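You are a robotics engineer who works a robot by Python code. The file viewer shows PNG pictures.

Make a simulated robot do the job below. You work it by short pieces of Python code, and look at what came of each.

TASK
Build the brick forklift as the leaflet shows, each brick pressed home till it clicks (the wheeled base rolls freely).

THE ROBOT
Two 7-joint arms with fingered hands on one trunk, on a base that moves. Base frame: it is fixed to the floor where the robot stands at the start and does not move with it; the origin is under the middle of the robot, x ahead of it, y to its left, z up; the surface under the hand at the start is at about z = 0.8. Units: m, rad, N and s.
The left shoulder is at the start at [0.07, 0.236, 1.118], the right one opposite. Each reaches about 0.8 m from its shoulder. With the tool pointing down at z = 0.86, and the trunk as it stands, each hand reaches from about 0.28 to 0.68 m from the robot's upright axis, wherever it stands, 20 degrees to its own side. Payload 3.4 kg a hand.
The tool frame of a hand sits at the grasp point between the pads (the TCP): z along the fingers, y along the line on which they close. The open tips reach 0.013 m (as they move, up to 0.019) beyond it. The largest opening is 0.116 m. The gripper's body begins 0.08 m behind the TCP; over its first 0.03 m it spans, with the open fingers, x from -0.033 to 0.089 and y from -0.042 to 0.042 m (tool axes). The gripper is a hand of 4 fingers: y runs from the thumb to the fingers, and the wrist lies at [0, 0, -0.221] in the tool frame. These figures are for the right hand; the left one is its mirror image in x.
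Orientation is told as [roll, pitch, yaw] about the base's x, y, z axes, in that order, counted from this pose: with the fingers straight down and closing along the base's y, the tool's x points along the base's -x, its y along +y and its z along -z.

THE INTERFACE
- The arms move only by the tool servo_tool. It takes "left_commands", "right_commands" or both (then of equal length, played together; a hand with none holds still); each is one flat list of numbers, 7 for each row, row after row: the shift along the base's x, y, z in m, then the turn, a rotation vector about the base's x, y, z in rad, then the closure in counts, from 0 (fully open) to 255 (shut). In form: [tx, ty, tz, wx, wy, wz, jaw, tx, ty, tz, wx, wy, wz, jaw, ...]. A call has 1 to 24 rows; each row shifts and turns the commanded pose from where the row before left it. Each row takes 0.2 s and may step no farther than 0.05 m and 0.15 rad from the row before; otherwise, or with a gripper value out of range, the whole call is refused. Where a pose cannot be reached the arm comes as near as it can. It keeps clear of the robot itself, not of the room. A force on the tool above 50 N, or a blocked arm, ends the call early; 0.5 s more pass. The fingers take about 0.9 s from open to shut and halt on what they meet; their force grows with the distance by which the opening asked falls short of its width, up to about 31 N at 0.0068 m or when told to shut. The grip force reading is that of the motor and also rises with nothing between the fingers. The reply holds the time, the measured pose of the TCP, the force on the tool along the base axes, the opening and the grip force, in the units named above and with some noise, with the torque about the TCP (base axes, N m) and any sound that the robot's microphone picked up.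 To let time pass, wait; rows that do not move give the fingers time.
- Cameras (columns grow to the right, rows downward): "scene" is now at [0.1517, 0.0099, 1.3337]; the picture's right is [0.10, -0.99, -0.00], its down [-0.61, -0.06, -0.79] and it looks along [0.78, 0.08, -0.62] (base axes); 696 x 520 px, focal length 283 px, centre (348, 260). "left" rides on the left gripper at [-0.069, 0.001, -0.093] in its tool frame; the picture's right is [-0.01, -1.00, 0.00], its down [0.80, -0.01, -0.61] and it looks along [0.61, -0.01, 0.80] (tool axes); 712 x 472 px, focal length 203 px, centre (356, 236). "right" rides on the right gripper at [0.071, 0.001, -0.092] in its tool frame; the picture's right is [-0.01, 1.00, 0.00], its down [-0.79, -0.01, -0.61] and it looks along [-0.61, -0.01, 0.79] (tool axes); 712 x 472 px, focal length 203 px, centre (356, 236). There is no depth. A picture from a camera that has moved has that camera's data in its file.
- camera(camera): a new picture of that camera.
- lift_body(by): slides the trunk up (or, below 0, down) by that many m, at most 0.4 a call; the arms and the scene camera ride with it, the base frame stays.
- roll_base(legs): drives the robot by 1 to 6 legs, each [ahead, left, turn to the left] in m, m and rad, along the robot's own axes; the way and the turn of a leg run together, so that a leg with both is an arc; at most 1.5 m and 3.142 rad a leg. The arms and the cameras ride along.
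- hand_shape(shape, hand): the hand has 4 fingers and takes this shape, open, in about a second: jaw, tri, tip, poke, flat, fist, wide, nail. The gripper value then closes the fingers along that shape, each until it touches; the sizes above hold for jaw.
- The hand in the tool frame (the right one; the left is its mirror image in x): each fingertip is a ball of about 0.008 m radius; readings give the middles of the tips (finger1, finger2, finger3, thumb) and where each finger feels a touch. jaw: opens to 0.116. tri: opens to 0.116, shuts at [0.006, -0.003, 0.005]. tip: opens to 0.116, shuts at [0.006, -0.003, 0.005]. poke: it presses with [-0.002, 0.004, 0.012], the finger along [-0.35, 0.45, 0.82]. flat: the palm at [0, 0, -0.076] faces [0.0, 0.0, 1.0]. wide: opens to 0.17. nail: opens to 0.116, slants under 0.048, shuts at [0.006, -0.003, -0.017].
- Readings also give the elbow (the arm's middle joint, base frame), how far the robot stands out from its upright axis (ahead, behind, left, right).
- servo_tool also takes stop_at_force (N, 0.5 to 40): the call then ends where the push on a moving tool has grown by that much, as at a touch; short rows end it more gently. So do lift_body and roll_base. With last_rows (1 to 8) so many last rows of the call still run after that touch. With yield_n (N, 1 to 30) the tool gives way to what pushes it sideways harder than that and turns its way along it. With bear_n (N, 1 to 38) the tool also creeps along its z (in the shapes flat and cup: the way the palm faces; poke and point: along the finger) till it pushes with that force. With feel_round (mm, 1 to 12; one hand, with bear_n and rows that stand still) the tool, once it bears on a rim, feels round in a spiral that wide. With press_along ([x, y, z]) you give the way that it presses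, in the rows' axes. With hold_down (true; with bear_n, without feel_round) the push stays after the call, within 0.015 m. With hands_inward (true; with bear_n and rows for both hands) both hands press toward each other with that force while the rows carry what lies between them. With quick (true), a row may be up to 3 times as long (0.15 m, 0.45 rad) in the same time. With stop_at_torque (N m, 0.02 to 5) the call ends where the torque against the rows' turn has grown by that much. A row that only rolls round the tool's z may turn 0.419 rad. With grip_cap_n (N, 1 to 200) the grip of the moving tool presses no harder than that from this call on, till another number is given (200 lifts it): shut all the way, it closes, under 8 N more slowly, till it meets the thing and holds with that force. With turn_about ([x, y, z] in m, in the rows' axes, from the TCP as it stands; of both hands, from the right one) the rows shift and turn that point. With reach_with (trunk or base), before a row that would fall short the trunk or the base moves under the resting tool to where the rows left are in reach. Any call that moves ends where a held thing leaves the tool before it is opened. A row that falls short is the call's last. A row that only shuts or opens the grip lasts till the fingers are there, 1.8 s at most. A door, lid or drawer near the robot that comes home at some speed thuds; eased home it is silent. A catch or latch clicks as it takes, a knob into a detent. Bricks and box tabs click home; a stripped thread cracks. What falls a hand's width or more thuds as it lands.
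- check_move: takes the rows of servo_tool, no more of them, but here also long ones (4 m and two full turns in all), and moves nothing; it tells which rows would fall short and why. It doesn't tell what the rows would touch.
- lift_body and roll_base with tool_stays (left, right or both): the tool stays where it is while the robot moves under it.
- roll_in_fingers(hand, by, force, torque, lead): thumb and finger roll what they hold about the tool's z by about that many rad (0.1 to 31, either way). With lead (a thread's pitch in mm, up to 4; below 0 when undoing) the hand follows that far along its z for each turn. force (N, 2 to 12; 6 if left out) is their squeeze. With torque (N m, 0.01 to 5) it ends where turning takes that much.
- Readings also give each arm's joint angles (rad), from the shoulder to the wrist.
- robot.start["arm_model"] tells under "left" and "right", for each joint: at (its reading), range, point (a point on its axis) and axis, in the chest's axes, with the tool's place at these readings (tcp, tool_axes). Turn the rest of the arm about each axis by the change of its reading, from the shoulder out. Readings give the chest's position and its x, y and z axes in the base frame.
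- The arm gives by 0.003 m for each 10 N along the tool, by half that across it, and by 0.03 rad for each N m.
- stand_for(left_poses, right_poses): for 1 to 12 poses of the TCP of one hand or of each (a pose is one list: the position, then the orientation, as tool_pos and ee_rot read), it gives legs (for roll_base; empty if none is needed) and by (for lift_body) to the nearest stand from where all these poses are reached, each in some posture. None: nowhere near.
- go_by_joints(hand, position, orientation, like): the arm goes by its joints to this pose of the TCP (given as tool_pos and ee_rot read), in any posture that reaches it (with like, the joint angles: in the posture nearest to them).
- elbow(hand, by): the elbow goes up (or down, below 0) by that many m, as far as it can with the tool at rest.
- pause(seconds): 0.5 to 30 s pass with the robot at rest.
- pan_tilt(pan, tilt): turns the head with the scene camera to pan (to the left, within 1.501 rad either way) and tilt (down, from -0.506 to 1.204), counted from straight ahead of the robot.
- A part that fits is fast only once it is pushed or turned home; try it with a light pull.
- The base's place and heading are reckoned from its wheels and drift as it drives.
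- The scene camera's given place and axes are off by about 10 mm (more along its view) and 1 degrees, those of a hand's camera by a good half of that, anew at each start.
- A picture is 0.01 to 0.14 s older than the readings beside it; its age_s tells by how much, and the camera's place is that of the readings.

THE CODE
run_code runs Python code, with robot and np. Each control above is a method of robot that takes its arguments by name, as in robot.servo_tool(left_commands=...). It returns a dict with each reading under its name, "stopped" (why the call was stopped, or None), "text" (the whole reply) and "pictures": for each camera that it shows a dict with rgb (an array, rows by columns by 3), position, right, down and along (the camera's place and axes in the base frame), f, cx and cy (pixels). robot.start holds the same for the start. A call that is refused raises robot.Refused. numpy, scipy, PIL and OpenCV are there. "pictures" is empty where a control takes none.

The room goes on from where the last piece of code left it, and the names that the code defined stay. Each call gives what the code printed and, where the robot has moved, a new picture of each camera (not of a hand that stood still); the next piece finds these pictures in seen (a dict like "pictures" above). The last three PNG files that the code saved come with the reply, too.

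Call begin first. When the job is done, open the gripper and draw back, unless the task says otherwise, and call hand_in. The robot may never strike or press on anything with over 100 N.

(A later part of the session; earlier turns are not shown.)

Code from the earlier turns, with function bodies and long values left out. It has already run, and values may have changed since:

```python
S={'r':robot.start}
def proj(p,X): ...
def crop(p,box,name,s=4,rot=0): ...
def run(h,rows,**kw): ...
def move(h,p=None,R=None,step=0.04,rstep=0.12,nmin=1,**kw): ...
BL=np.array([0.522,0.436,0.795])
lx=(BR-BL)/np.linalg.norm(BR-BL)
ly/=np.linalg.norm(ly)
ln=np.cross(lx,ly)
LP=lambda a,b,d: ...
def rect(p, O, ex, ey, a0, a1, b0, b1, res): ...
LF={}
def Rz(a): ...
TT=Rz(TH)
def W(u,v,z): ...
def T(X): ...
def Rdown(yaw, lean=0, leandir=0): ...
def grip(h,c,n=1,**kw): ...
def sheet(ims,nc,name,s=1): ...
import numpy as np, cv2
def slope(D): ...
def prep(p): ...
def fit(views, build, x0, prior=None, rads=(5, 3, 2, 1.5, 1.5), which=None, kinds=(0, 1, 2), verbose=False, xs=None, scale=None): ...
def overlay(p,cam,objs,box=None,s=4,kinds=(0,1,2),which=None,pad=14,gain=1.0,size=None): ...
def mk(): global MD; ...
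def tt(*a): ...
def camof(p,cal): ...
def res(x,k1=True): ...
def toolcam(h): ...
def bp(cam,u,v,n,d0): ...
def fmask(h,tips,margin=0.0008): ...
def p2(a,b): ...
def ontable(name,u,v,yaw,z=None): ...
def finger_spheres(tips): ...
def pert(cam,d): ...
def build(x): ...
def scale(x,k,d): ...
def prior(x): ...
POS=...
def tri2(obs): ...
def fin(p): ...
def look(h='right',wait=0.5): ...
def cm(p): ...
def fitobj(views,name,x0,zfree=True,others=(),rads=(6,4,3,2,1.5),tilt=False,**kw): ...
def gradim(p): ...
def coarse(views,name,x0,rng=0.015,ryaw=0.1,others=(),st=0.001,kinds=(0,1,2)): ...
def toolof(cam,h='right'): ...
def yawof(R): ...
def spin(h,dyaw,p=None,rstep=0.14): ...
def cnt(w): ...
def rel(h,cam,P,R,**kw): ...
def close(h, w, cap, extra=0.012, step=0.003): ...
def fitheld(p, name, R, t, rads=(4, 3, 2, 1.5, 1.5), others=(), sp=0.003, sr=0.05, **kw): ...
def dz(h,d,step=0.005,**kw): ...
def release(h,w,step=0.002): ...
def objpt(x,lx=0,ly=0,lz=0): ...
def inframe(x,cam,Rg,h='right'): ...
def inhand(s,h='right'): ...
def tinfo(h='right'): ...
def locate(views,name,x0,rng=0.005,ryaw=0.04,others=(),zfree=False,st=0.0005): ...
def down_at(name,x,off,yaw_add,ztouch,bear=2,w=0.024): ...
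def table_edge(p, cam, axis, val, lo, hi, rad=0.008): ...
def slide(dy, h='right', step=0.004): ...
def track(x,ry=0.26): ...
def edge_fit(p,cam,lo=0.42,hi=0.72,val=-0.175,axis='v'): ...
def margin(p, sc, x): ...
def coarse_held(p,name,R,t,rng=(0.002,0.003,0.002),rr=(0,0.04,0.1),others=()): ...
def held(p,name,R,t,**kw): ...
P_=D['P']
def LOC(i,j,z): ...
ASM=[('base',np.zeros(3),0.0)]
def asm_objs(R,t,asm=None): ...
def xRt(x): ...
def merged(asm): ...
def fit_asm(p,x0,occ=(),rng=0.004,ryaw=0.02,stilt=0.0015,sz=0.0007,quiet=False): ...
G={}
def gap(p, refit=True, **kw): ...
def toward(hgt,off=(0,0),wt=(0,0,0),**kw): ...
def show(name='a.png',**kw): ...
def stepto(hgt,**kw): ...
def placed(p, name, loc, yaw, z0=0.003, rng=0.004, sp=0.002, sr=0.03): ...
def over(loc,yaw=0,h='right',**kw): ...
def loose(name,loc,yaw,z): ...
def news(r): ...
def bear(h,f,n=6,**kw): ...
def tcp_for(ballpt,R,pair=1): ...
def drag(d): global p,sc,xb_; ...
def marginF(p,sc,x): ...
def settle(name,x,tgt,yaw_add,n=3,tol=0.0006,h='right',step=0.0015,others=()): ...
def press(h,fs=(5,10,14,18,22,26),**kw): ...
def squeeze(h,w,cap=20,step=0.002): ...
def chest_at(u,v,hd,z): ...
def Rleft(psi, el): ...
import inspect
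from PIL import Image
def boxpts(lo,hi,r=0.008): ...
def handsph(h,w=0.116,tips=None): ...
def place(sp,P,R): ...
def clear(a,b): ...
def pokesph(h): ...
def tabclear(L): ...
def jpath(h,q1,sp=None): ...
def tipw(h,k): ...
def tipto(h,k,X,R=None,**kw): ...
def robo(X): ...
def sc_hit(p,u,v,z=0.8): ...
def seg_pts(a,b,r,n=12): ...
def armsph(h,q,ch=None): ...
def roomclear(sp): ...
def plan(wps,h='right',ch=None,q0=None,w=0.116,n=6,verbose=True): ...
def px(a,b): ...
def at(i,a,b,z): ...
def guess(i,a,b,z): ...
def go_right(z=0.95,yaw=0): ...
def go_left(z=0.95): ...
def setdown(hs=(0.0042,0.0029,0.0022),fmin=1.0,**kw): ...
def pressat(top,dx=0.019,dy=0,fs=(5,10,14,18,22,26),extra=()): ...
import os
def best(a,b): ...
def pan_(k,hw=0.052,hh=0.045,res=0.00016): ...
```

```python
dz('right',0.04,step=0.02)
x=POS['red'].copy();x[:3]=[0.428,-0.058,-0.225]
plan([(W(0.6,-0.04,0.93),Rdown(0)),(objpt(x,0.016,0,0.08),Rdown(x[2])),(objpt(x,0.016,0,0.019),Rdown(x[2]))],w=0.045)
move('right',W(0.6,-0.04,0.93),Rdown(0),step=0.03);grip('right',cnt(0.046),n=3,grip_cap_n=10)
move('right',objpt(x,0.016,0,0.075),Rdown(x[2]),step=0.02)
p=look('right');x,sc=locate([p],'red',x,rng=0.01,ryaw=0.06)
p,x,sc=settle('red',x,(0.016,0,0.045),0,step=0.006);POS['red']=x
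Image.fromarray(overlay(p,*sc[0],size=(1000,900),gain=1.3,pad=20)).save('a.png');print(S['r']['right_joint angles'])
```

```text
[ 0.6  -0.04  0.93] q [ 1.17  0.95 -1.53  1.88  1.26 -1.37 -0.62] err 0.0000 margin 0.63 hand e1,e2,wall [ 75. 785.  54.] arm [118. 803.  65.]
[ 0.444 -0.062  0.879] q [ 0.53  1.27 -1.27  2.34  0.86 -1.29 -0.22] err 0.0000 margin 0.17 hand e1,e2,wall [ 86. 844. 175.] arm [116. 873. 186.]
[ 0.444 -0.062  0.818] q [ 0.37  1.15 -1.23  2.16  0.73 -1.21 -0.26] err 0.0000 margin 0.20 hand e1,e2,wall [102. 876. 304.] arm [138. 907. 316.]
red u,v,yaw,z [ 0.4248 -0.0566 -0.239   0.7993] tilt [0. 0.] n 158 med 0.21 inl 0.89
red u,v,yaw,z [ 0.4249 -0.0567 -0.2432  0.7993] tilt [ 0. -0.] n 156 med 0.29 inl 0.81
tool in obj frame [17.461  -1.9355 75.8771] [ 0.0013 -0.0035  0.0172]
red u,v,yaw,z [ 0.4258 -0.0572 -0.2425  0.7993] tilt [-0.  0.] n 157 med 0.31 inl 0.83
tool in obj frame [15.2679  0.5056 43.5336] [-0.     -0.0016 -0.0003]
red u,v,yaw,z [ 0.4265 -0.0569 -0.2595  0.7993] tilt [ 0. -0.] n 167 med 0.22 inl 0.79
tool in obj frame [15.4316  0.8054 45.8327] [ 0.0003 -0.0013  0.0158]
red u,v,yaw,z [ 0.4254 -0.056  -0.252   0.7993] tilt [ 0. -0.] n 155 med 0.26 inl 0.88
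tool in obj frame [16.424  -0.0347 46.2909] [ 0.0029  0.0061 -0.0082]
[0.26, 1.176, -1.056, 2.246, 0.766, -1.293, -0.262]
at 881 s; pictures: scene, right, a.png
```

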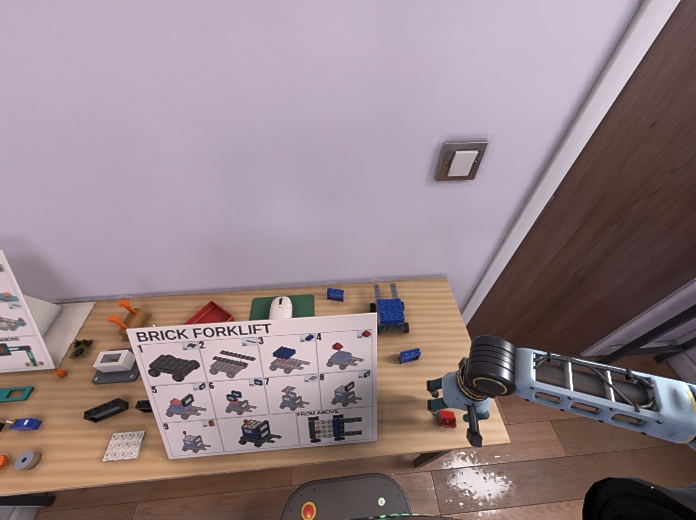

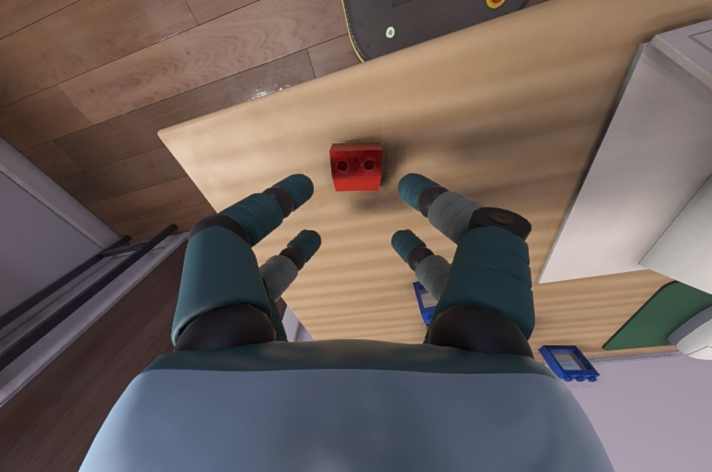

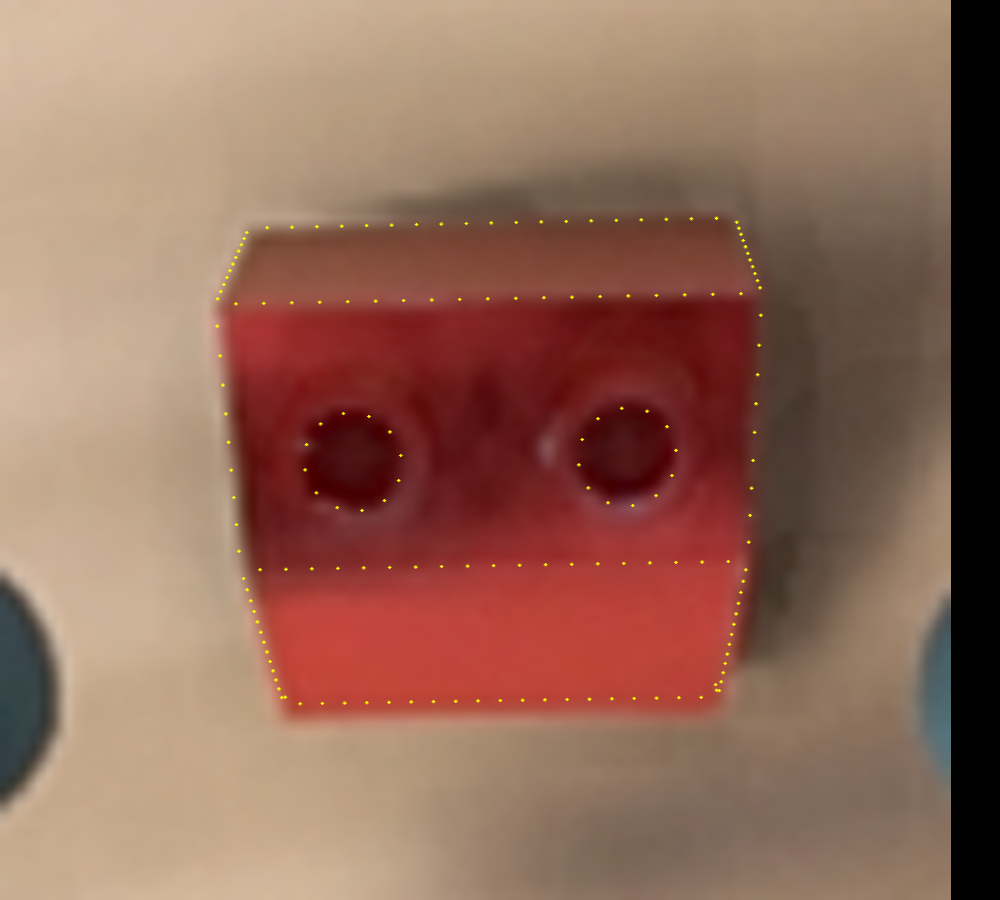

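```python
DD=[v for k,v in globals().items() if isinstance(v,dict) and 'lip' in v];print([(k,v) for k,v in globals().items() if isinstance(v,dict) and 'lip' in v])
D0=dict(DD[-1])
for lip in (D0['lip'],D0['lip']+0.001,D0['lip']+0.002,D0['lip']+0.003):
    MD['red']=slope({**D0,'lip':lip});print(lip,end=' ');fitobj([p],'red',x,zfree=False,rads=(3,2,1.5))
print(MD['b24'].X.max(0),MD['red'].X.max(0),MD['red'].X.min(0),MD['b24'].X.min(0))
```

```text
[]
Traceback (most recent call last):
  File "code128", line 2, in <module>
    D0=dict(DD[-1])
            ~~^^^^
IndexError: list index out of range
at 881 s; pictures: none, as the robot has not moved
```

```python
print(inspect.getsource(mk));print(MD['b24'].X.max(0),MD['red'].X.max(0),MD['red'].X.min(0),MD['b24'].X.min(0))
X=MD['red'].X;print(np.unique(np.round(X[X[:,0]>0.0155][:,2],4)));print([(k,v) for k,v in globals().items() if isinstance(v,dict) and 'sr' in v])
```

```text
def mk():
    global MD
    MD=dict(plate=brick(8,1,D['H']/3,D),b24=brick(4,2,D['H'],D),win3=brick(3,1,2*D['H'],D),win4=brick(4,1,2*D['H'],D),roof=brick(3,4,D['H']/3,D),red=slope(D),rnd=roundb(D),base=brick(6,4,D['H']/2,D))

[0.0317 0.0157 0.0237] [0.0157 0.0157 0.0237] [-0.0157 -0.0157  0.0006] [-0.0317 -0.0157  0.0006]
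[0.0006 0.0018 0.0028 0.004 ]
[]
at 881 s; pictures: none, as the robot has not moved
```

```python
m=MD['rnd'];c2=m.X[m.K==2];c3=m.X[m.K==3]
DM=dict(P=P_,H=MD['b24'].h,g=4*P_-2*MD['b24'].X[:,0].max(),z0=MD['b24'].X[:,2].min(),si=np.hypot(*c2[0,:2]),sr=np.hypot(*c3[0,:2]),sh=c2[0,2]-m.h,lip=0.004);D=DM;print(DM)
for lip in (0.004,0.005,0.006,0.007):
    MD['red']=slope({**DM,'lip':lip});print(lip,end=' ');fitobj([p],'red',x,zfree=False,rads=(3,2,1.5))
```

```text
{'P': 0.01593, 'H': 0.0192, 'g': np.float64(0.0003999999999999976), 'z0': np.float64(0.00062), 'si': np.float64(0.0028300000000000005), 'sr': np.float64(0.004700000000000001), 'sh': np.float64(0.0045000000000000005), 'lip': 0.004}
0.004 red u,v,yaw,z [ 0.4254 -0.056  -0.2523  0.7993] tilt [ 0. -0.] n 154 med 0.26 inl 0.90
0.005 red u,v,yaw,z [ 0.4255 -0.056  -0.2492  0.7993] tilt [-0. -0.] n 160 med 0.27 inl 0.77
0.006 red u,v,yaw,z [ 0.4255 -0.056  -0.249   0.7993] tilt [-0. -0.] n 159 med 0.22 inl 0.86
0.007 red u,v,yaw,z [ 0.4255 -0.056  -0.248   0.7993] tilt [ 0. -0.] n 158 med 0.22 inl 0.89
at 881 s; pictures: none, as the robot has not moved
```

```python
MD['red']=slope({**DM,'lip':0.0064})
p,x,sc=settle('red',x,(0.016,0,0.0188),0,step=0.004,tol=0.0008);POS['red']=x
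Rh0,th0=inhand(sc[0]);print(th0)
squeeze('right',0.034,cap=3)
grip('right',255,n=8,grip_cap_n=3);tinfo()
dz('right',0.012,step=0.003);tinfo()
p=look('right');Rh,th,s=held(p,'red',Rh0,th0);Image.fromarray(overlay(p,*s,size=(1200,900),gain=1.3,pad=40)).save('a.png')
```

```text
red u,v,yaw,z [ 0.4255 -0.056  -0.2517  0.7993] tilt [-0. -0.] n 160 med 0.23 inl 0.86
tool in obj frame [16.3795 -0.1    46.2881] [ 0.0028  0.0061 -0.0085]
red u,v,yaw,z [ 0.4239 -0.0576 -0.2426  0.7993] tilt [-0. -0.] n 166 med 0.29 inl 0.82
tool in obj frame [17.2881 -0.9375 17.9927] [-0.0007 -0.0015 -0.0076]
red u,v,yaw,z [ 0.4247 -0.0584 -0.2354  0.7993] tilt [-0. -0.] n 164 med 0.31 inl 0.85
tool in obj frame [15.7389  0.5179 18.9937] [-0.0002 -0.003  -0.0054]
[ 0.0158 -0.0006  0.0189]
w 0.0346 gf 0.0 F [0.0, 0.04, -0.07] M [0.0, -0.02, 0.03] z 0.819
  tips [[0.0188, 0.0256, 0.0035], [-0.0191, 0.0246, 0.0035], [-0.0195, -0.0258, 0.0042], [0.019, -0.0243, 0.0041]]
  touch None
w 0.0192 gf 3.4 F [0.08, -0.01, 0.19] M [-0.02, -0.01, 0.02] z 0.819
  tips [[0.0193, 0.0222, 0.0037], [-0.0185, 0.0075, 0.0051], [-0.0189, -0.005, 0.0045], [0.0198, -0.0231, 0.0053]]
  touch [[0.0187, 0.016, 0.004], None, None, [0.019, -0.016, 0.0038]]
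w 0.0182 gf 2.5 F [-0.5, 0.2, 0.4] M [0.02, 0.01, -0.01] z 0.8298
  tips [[0.0191, 0.0216, 0.0048], [-0.0187, 0.0069, 0.0042], [-0.0189, -0.0053, 0.0038], [0.0192, -0.0229, 0.0046]]
  touch [[0.0196, 0.0163, 0.0051], None, None, [0.0188, -0.0147, 0.0043]]
held red t [15.2134  0.2035 20.2001] rot vs guess [ 0.0046 -0.0061 -0.0102] sd [ 0.2267  0.158   0.4236 10.9357  6.7762  7.3508] n 134 med 0.10 inl 0.86
   rot in hand vs ref [ 0.0046 -0.0061  0.0098]
at 891 s; pictures: scene, right, a.png
```

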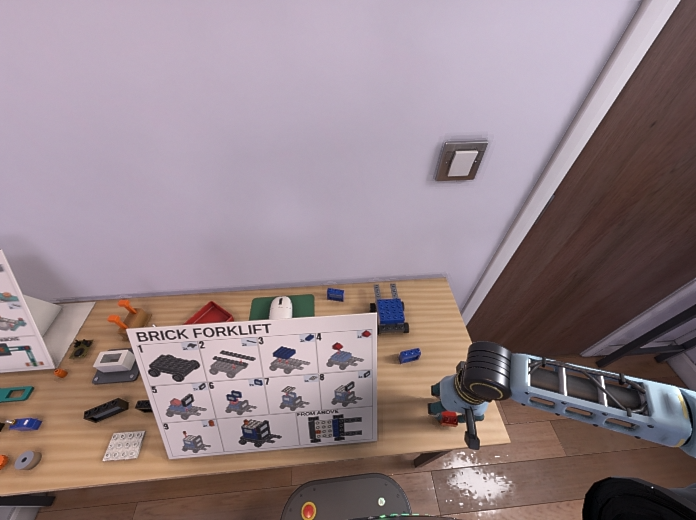

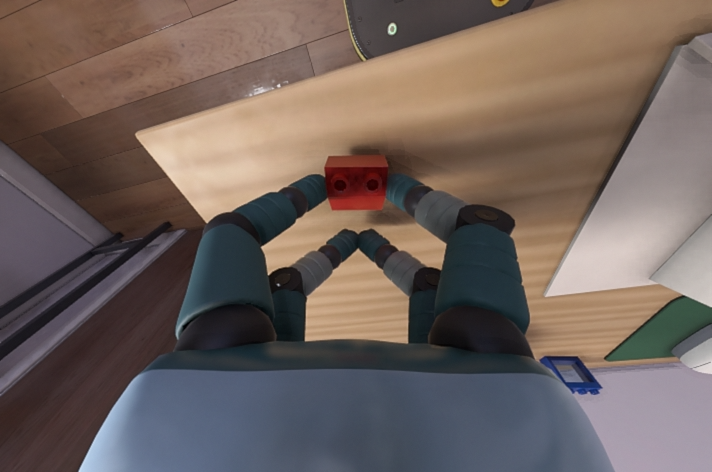

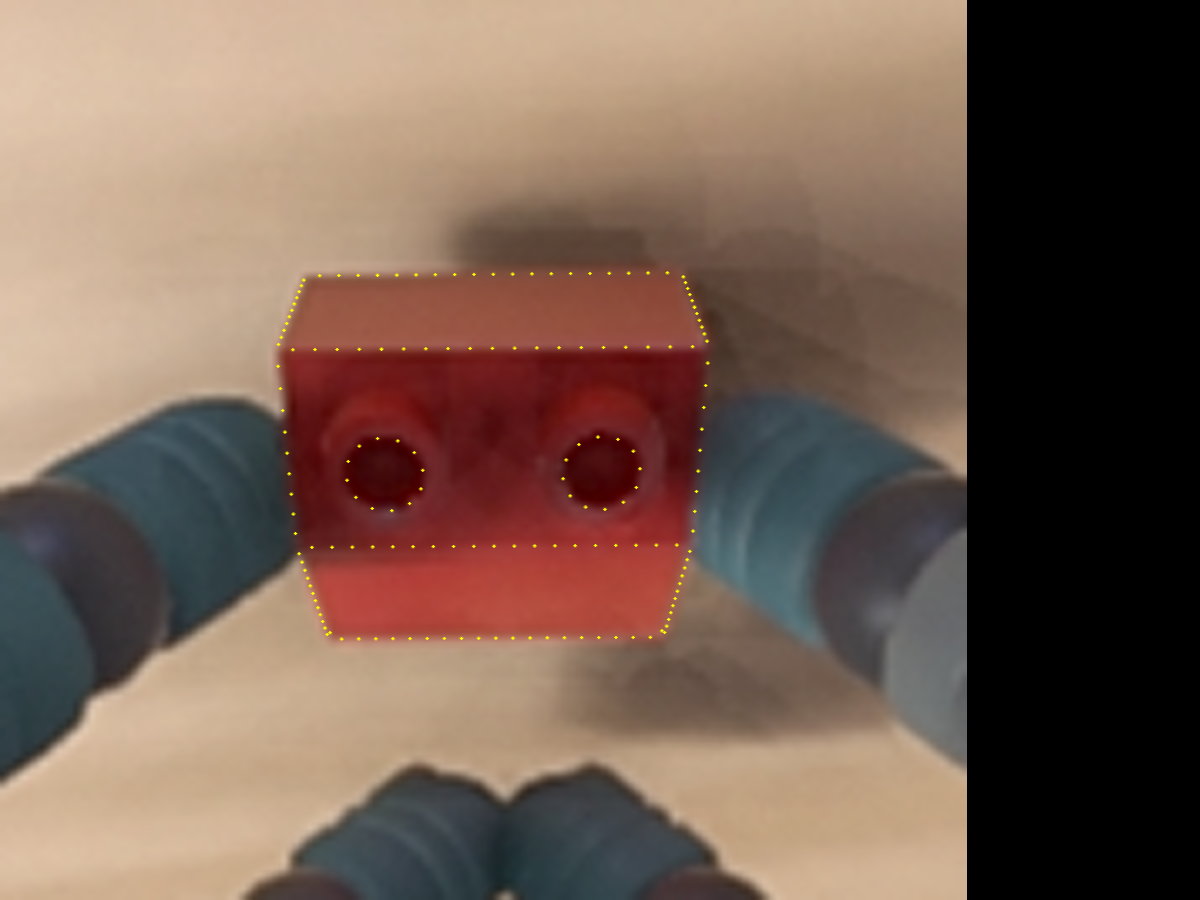

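```python
G.update(name='red',Rh=Rh,th=th,Rh0=Rh,th0=th,loc=LOC(1.5,1.5,0.0256),yaw=0.,h='right')
dz('right',0.08,step=0.012)
move('right',W(0.60,-0.01,0.915),Rdown(-0.045),step=0.015,rstep=0.08)
move('right',W(0.678,0.019,0.905),Rdown(-0.045),step=0.012,rstep=0.08);tinfo()
e,w=gap(look('right'),rng=0.006)
toward(0.014,step=0.003,stop_at_force=3);gap(look('right'),rng=0.003,ryaw=0.02)
stepto(0.008);e,w=stepto(0.006);show()
```

```text
w 0.0186 gf 2.8 F [-0.1, -0.5, 0.9] M [0.0, 0.01, -0.02] z 0.9009
  tips [[0.0189, 0.0222, 0.0044], [-0.0187, 0.0069, 0.0042], [-0.0189, -0.0053, 0.0038], [0.0192, -0.0229, 0.0046]]
  touch [[0.0191, 0.0157, 0.004], None, None, [0.019, -0.0159, 0.0041]]
held red t [15.1794 -0.127  20.1998] rot vs guess [-0.004  -0.0051 -0.0034] sd [0.1915 0.1239 0.3806 7.268  5.6358 6.0702] n 141 med 0.13 inl 0.89
asm [ 0.6786  0.0196 -0.0453  0.8225  0.     -0.0002] n 486 med 0.25 inl 0.82
  GAP mm [-2.11 -0.31 26.09] rot [ 0.0022 -0.0028  0.0046]
held red t [15.2227 -0.106  19.9919] rot vs guess [-0.0034 -0.0053 -0.0041] sd [0.1929 0.1239 0.3911 7.3429 5.7577 5.9851] n 142 med 0.16 inl 0.90
asm [ 0.6787  0.0208 -0.0465  0.8205 -0.     -0.0001] n 466 med 0.24 inl 0.82
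  GAP mm [ 0.7  -0.42 14.31] rot [ 0.0015 -0.0002  0.0074]
held red t [15.2031 -0.0292 19.9721] rot vs guess [-0.0035 -0.0025 -0.0038] sd [0.1908 0.1257 0.3856 7.1981 5.6773 5.9286] n 141 med 0.17 inl 0.94
asm [ 0.6793  0.0198 -0.0462  0.8217 -0.     -0.0001] n 414 med 0.24 inl 0.85
  GAP mm [-0.83  0.59  8.18] rot [ 0.0036 -0.0057  0.0007]
  F [-0.13, -0.14, 0.12] M [0.01, -0.01, -0.01]
held red t [15.2061 -0.0051 19.9576] rot vs guess [-0.0017 -0.0004 -0.0017] sd [0.1905 0.1245 0.3819 7.2562 5.5934 5.8815] n 141 med 0.16 inl 0.96
asm [ 0.6782  0.0196 -0.0478  0.8216  0.     -0.0001] n 436 med 0.26 inl 0.79
  GAP mm [ 0.3  -0.62  6.  ] rot [-0.0008 -0.0014 -0.0019]
  F [-0.1, 0.35, -0.03] M [0.0, 0.02, 0.01]
at 905 s; pictures: scene, right, a.png
```

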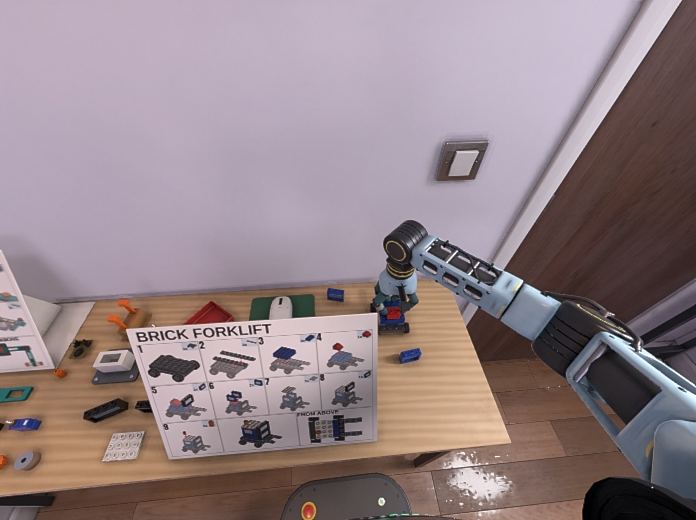

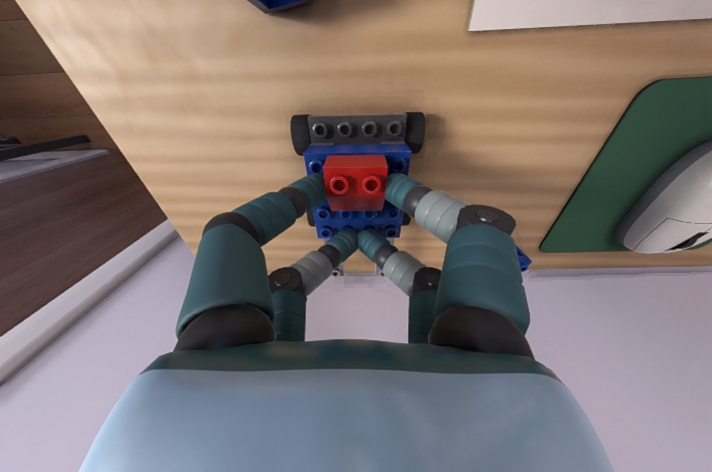

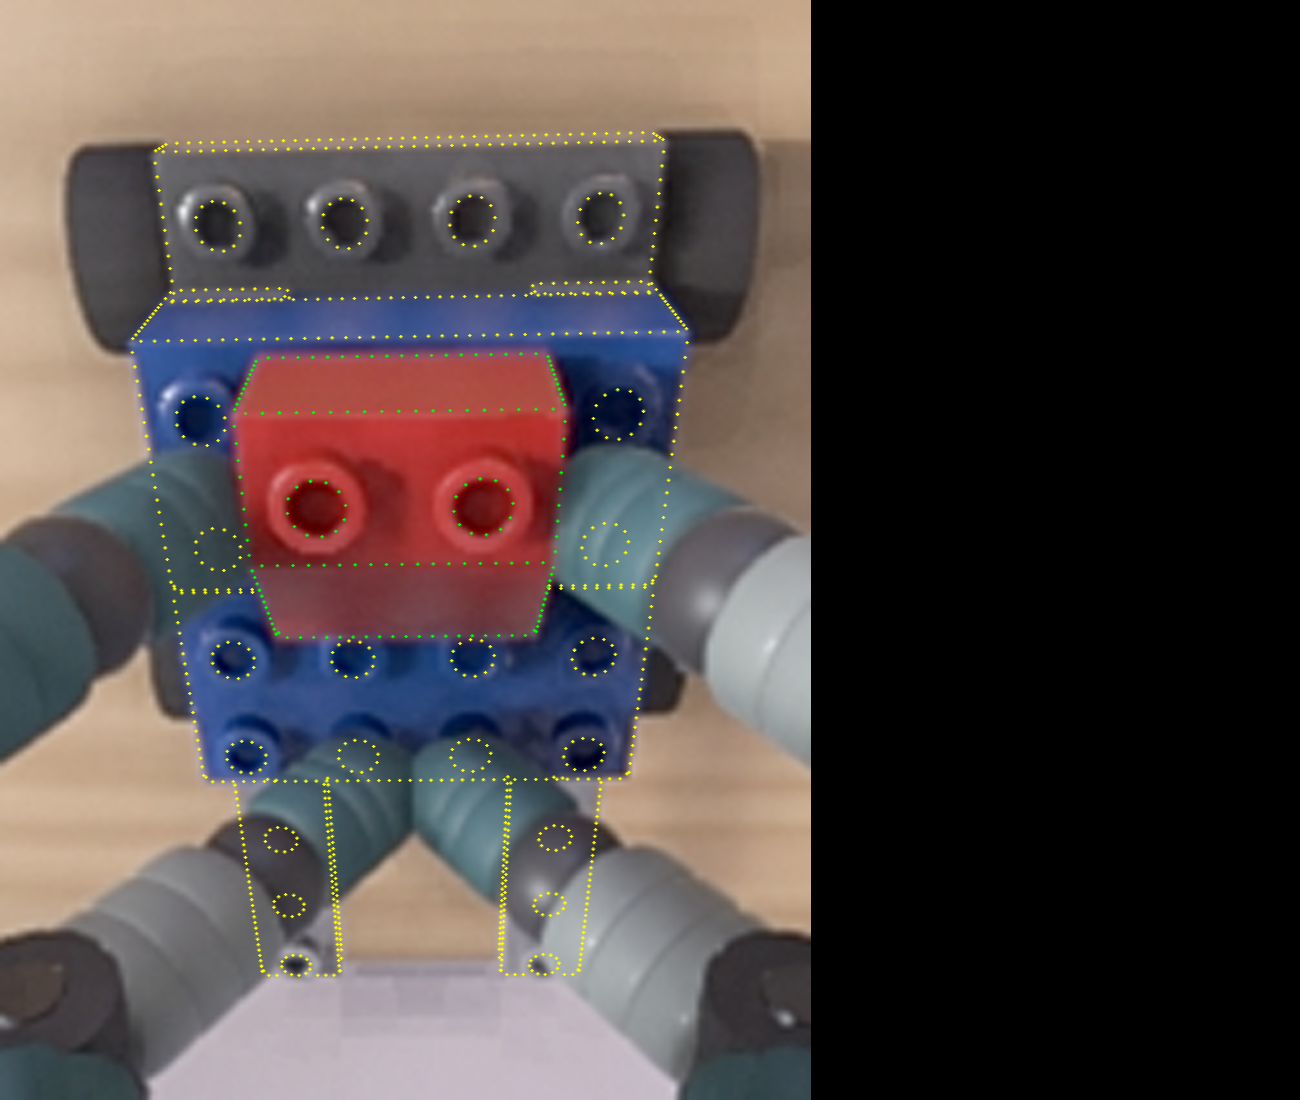

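```python
e,w=stepto(0.0055)
e,w=setdown()
if e[2]<0.0039 and np.abs(e[:2]).max()<0.0008:
    if S['r']['right_mean force'][2]>2: dz('right',0.0005)
    grip('right',cnt(0.046),n=4)
    dz('right',0.028,step=0.004)
    y=placed(look('right'),'red',G['loc'],G['yaw'])
show()
```

```text
held red t [15.206   0.017  19.9512] rot vs guess [-0.0017 -0.0004 -0.0008] sd [0.1917 0.124  0.3805 7.1922 5.5947 5.8697] n 141 med 0.15 inl 0.96
asm [ 0.6787  0.0203 -0.0478  0.8212  0.     -0.    ] n 430 med 0.27 inl 0.81
  GAP mm [-0.76  0.02  5.32] rot [ 0.0003 -0.0025 -0.0012]
  F [0.21, -0.02, 0.03] M [-0.02, -0.02, 0.01]
held red t [15.1936  0.0274 19.9856] rot vs guess [-0.001   0.0001 -0.0003] sd [0.1902 0.1246 0.3802 7.1872 5.576  5.8346] n 142 med 0.16 inl 0.96
asm [ 0.678   0.0204 -0.046   0.8206 -0.     -0.    ] n 434 med 0.24 inl 0.79
  GAP mm [ 0.34 -0.17  4.16] rot [0.0007 0.0079 0.0028]
  F [0.03, 0.29, 0.29] M [-0.02, 0.01, 0.0]
held red t [15.0737  0.1673 19.6937] rot vs guess [-0.0018 -0.0117 -0.002 ] sd [0.1949 0.127  0.3877 7.2605 5.7555 5.8508] n 142 med 0.19 inl 0.96
asm [ 0.6792  0.0195 -0.0464  0.8209  0.     -0.0001] n 422 med 0.26 inl 0.84
  GAP mm [0.22 0.11 3.55] rot [ 0.0016 -0.012   0.0051]
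  F [0.21, -0.16, 0.87] M [0.0, 0.05, -0.03]
held red t [14.8926  0.231  19.2509] rot vs guess [ 0.0007 -0.0106 -0.0041] sd [0.1938 0.1257 0.3911 7.2722 5.8882 5.9149] n 143 med 0.20 inl 0.90
asm [ 0.6789  0.0203 -0.0476  0.8211 -0.     -0.0001] n 435 med 0.25 inl 0.78
  GAP mm [0.05 0.08 3.35] rot [ 0.0019 -0.0134  0.0007]
  F [0.1, 0.02, 2.29] M [0.01, 0.03, -0.02]
asm [ 0.6801  0.0195 -0.0466  0.8208] PART mm [0.22 0.13 3.21] rot [ 0.0056 -0.0207 -0.0007] sd [ 0.24  0.2   0.58 12.04  7.82  7.61] n 1061 med 0.24 inl 0.82
at 915 s; pictures: scene, right, a.png
```

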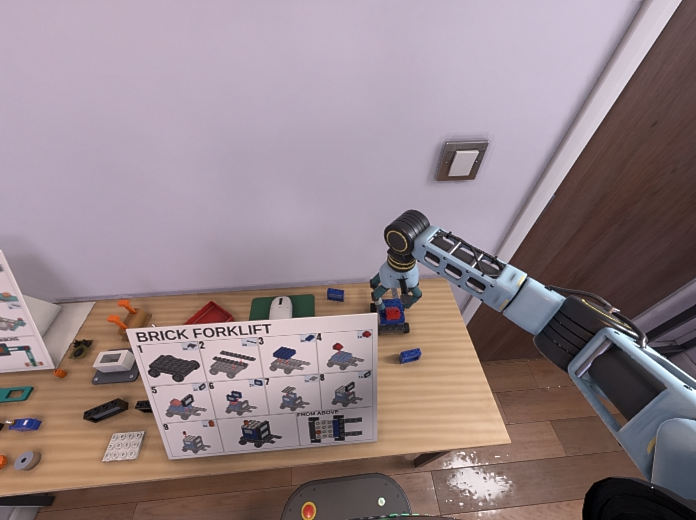

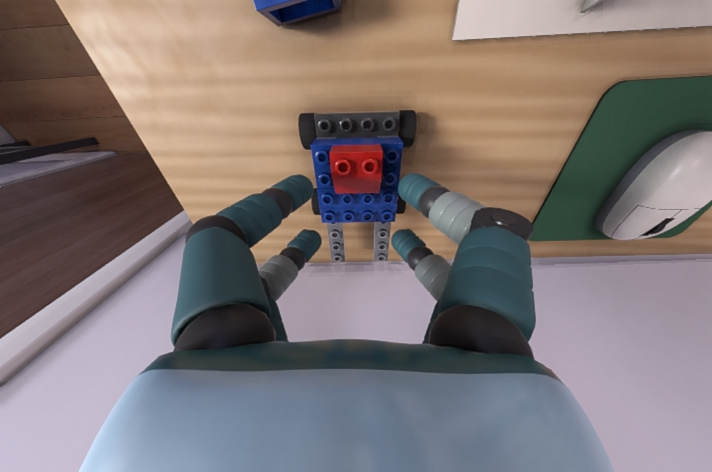

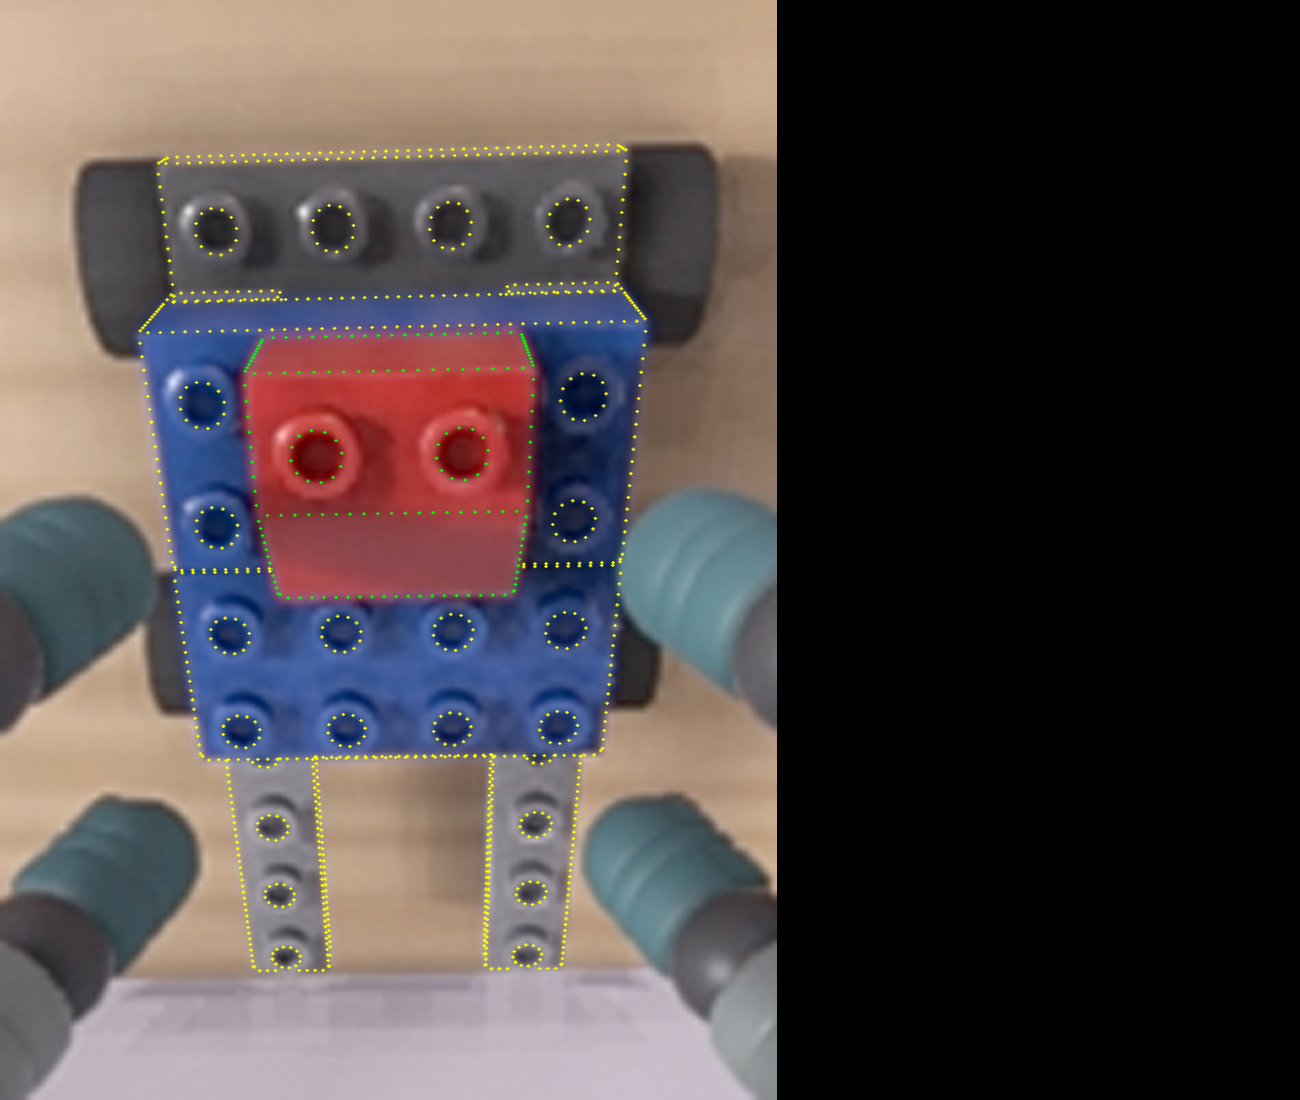

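```python
r=pressat(0.0192,dx=0.0135)
p=look('right');crop(p,(270,90,440,290),'b.png',5)
dz('right',0.006,step=0.002);dz('right',0.012,step=0.004);grip('right',cnt(0.10),n=3)
y=placed(look('right'),'red',G['loc'],G['yaw'],z0=0.001,rng=0.007);show()
```

```text
tool in model [ 2.06 -0.07  5.69] asm [ 0.6801  0.0192 -0.0467  0.8208] inl 0.76
tool in model [0.04 0.56 3.92] asm [ 0.6787  0.0195 -0.0461  0.8219] inl 0.79
bear 5 T [0.6794 0.0218 0.8974] F [0.25, 0.69, 4.05] [-0.2, -0.3, 4.4] M [0.04, 0.08, 0.01] w 0.0 {}
bear 10 T [0.6777 0.0211 0.8952] F [0.09, 0.87, 6.78] [0.5, 1.2, 8.9] M [0.1, 0.15, 0.0] w 0.0 {}
bear 14 T [0.6786 0.0212 0.8932] F [0.26, 1.04, 12.2] [1.7, 1.4, 13.8] M [0.18, 0.23, 0.01] w 0.0 {}
bear 18 T [0.6786 0.0217 0.8928] F [0.28, 0.46, 16.47] [-0.5, 0.7, 18.1] M [0.11, 0.32, -0.01] w 0.0 {}
bear 22 T [0.6776 0.0228 0.8927] F [0.19, 0.44, 19.57] [-0.2, 1.4, 21.2] M [0.15, 0.41, -0.03] w 0.0 {'heard': 'click'}
asm [ 0.6794  0.0188 -0.0422  0.8216] PART mm [ 0.21  0.13 -0.09] rot [ 0.0059 -0.0162  0.0003] sd [ 0.25  0.2   0.55 11.51  7.64  7.61] n 1031 med 0.22 inl 0.88
at 932 s; pictures: scene, right, b.png, a.png
```

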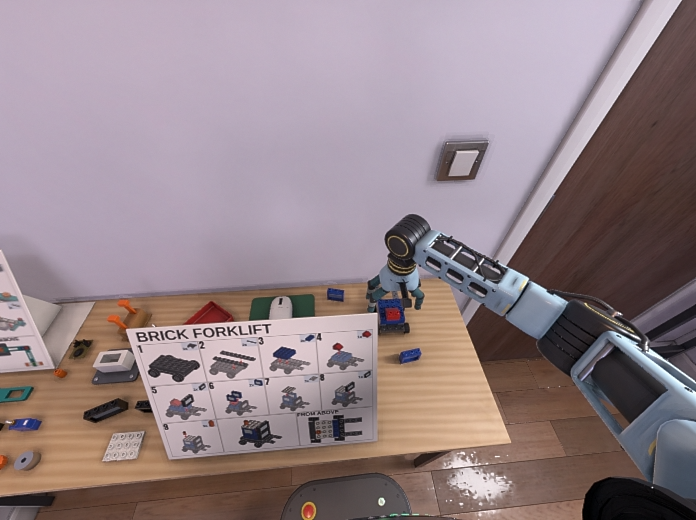

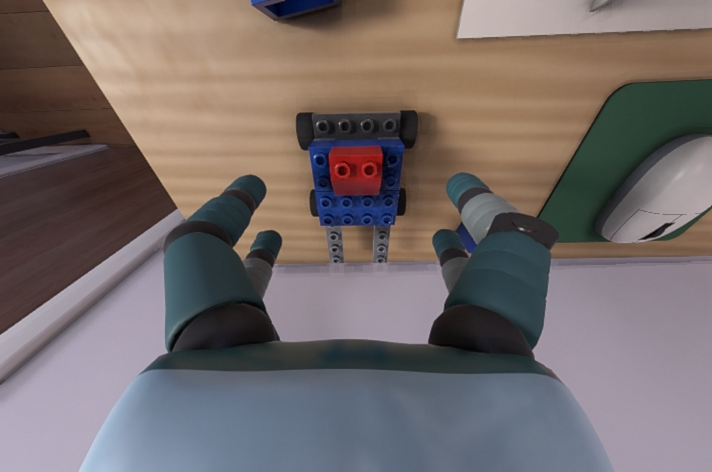

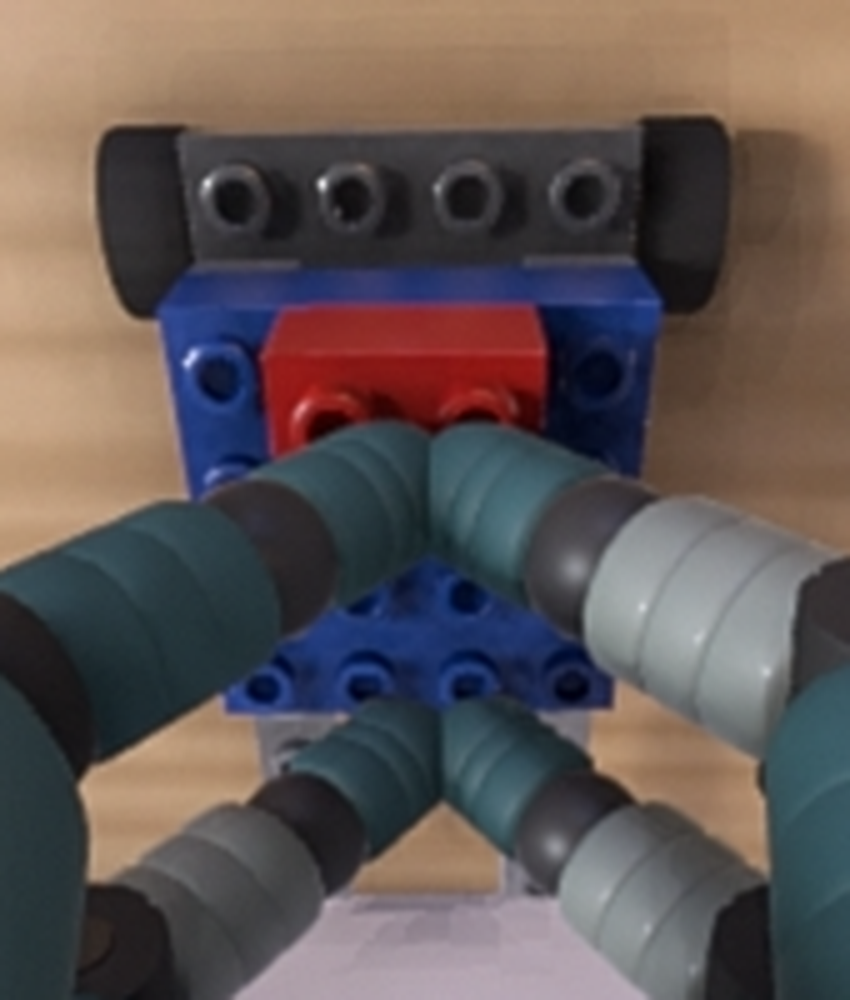

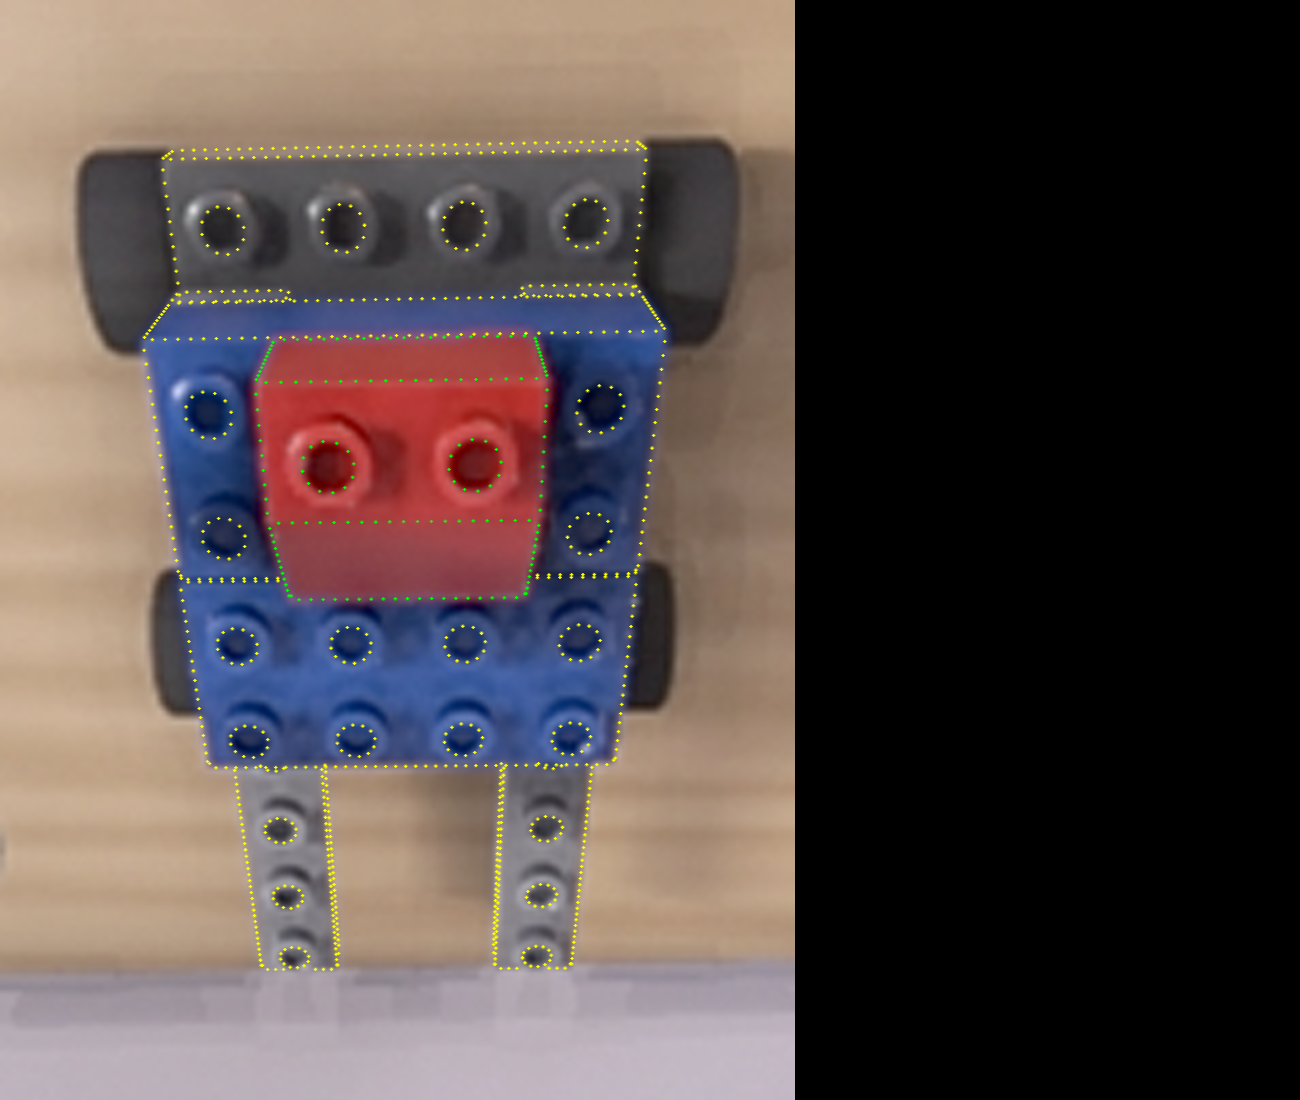

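```python
ASM.append(('red',G['loc'].copy(),G['yaw']));MD['asm']=merged(ASM)
grip('right',cnt(0.078),n=3)
L_=LOC(2.5,1.5,0.0175+0.005)
over(L_+[0,0,0.025],step=0.004,stop_at_force=3);over(L_,step=0.004,stop_at_force=3);over(L_,step=0.001,stop_at_force=3)
squeeze('right',0.066,cap=3);grip('right',255,n=6,grip_cap_n=3);tinfo()
d=TT@Rz(G['x'][2])@np.array([-0.03,0,0]);r=run('right',[list(d/15)+[0,0,0,255]]*15+[[0,0,0,0,0,0,255]]*2,stop_at_force=4);tinfo()
grip('right',cnt(0.085),n=4);dz('right',0.045,step=0.006)
G['x'][:2]+=T(d)[:2];p=look('right');G['x'],s,info=fit_asm(p,G['x'],rng=0.005);G.update(p=p,scene=s);show()
c=cm(p);print('far edge',T(bp(c,356,262,(0,0,1),0.8)))
```

```text
tool in model [-1.88  0.17 22.02] asm [ 0.6794  0.0188 -0.0425  0.8216] inl 0.88
tool in model [ 0.71  0.25 24.96] asm [ 0.6778  0.0194 -0.0412  0.8213] inl 0.86
tool in model [-0.85  0.46  0.69] asm [ 0.6803  0.0196 -0.0414  0.8197] inl 0.84
w 0.067 gf 0.1 F [-0.14, 0.02, -0.05] M [-0.07, -0.03, 0.0] z 0.8542
  tips [[0.0188, 0.0414, 0.005], [-0.0188, 0.0419, 0.0056], [-0.0181, -0.041, 0.0052], [0.0192, -0.0408, 0.0046]]
  touch None
w 0.0601 gf 2.7 F [-0.01, -0.14, 0.08] M [0.01, 0.02, -0.01] z 0.854
  tips [[0.0187, 0.0376, 0.0038], [-0.0188, 0.0382, 0.0048], [-0.0187, -0.038, 0.0034], [0.0189, -0.0375, 0.0035]]
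  touch [[0.0191, 0.0319, 0.0037], [-0.0188, 0.0319, 0.005], [-0.0193, -0.0313, 0.0041], [0.0196, -0.0324, 0.0038]]
w 0.0601 gf 3.2 F [-0.16, -0.24, 0.28] M [0.01, -0.02, -0.03] z 0.853
  tips [[0.0187, 0.0376, 0.0038], [-0.0188, 0.0382, 0.0048], [-0.0187, -0.038, 0.0034], [0.0189, -0.0375, 0.0035]]
  touch [[0.0195, 0.0321, 0.0044], [-0.0189, 0.0313, 0.0052], [-0.0188, -0.0323, 0.0047], [0.0191, -0.0326, 0.0041]]
asm [ 0.6495  0.0205 -0.032   0.8214 -0.0002 -0.0003] n 1046 med 0.23 inl 0.86
far edge [0.7796 0.0136 0.8   ]
at 951 s; pictures: scene, right, a.png
```

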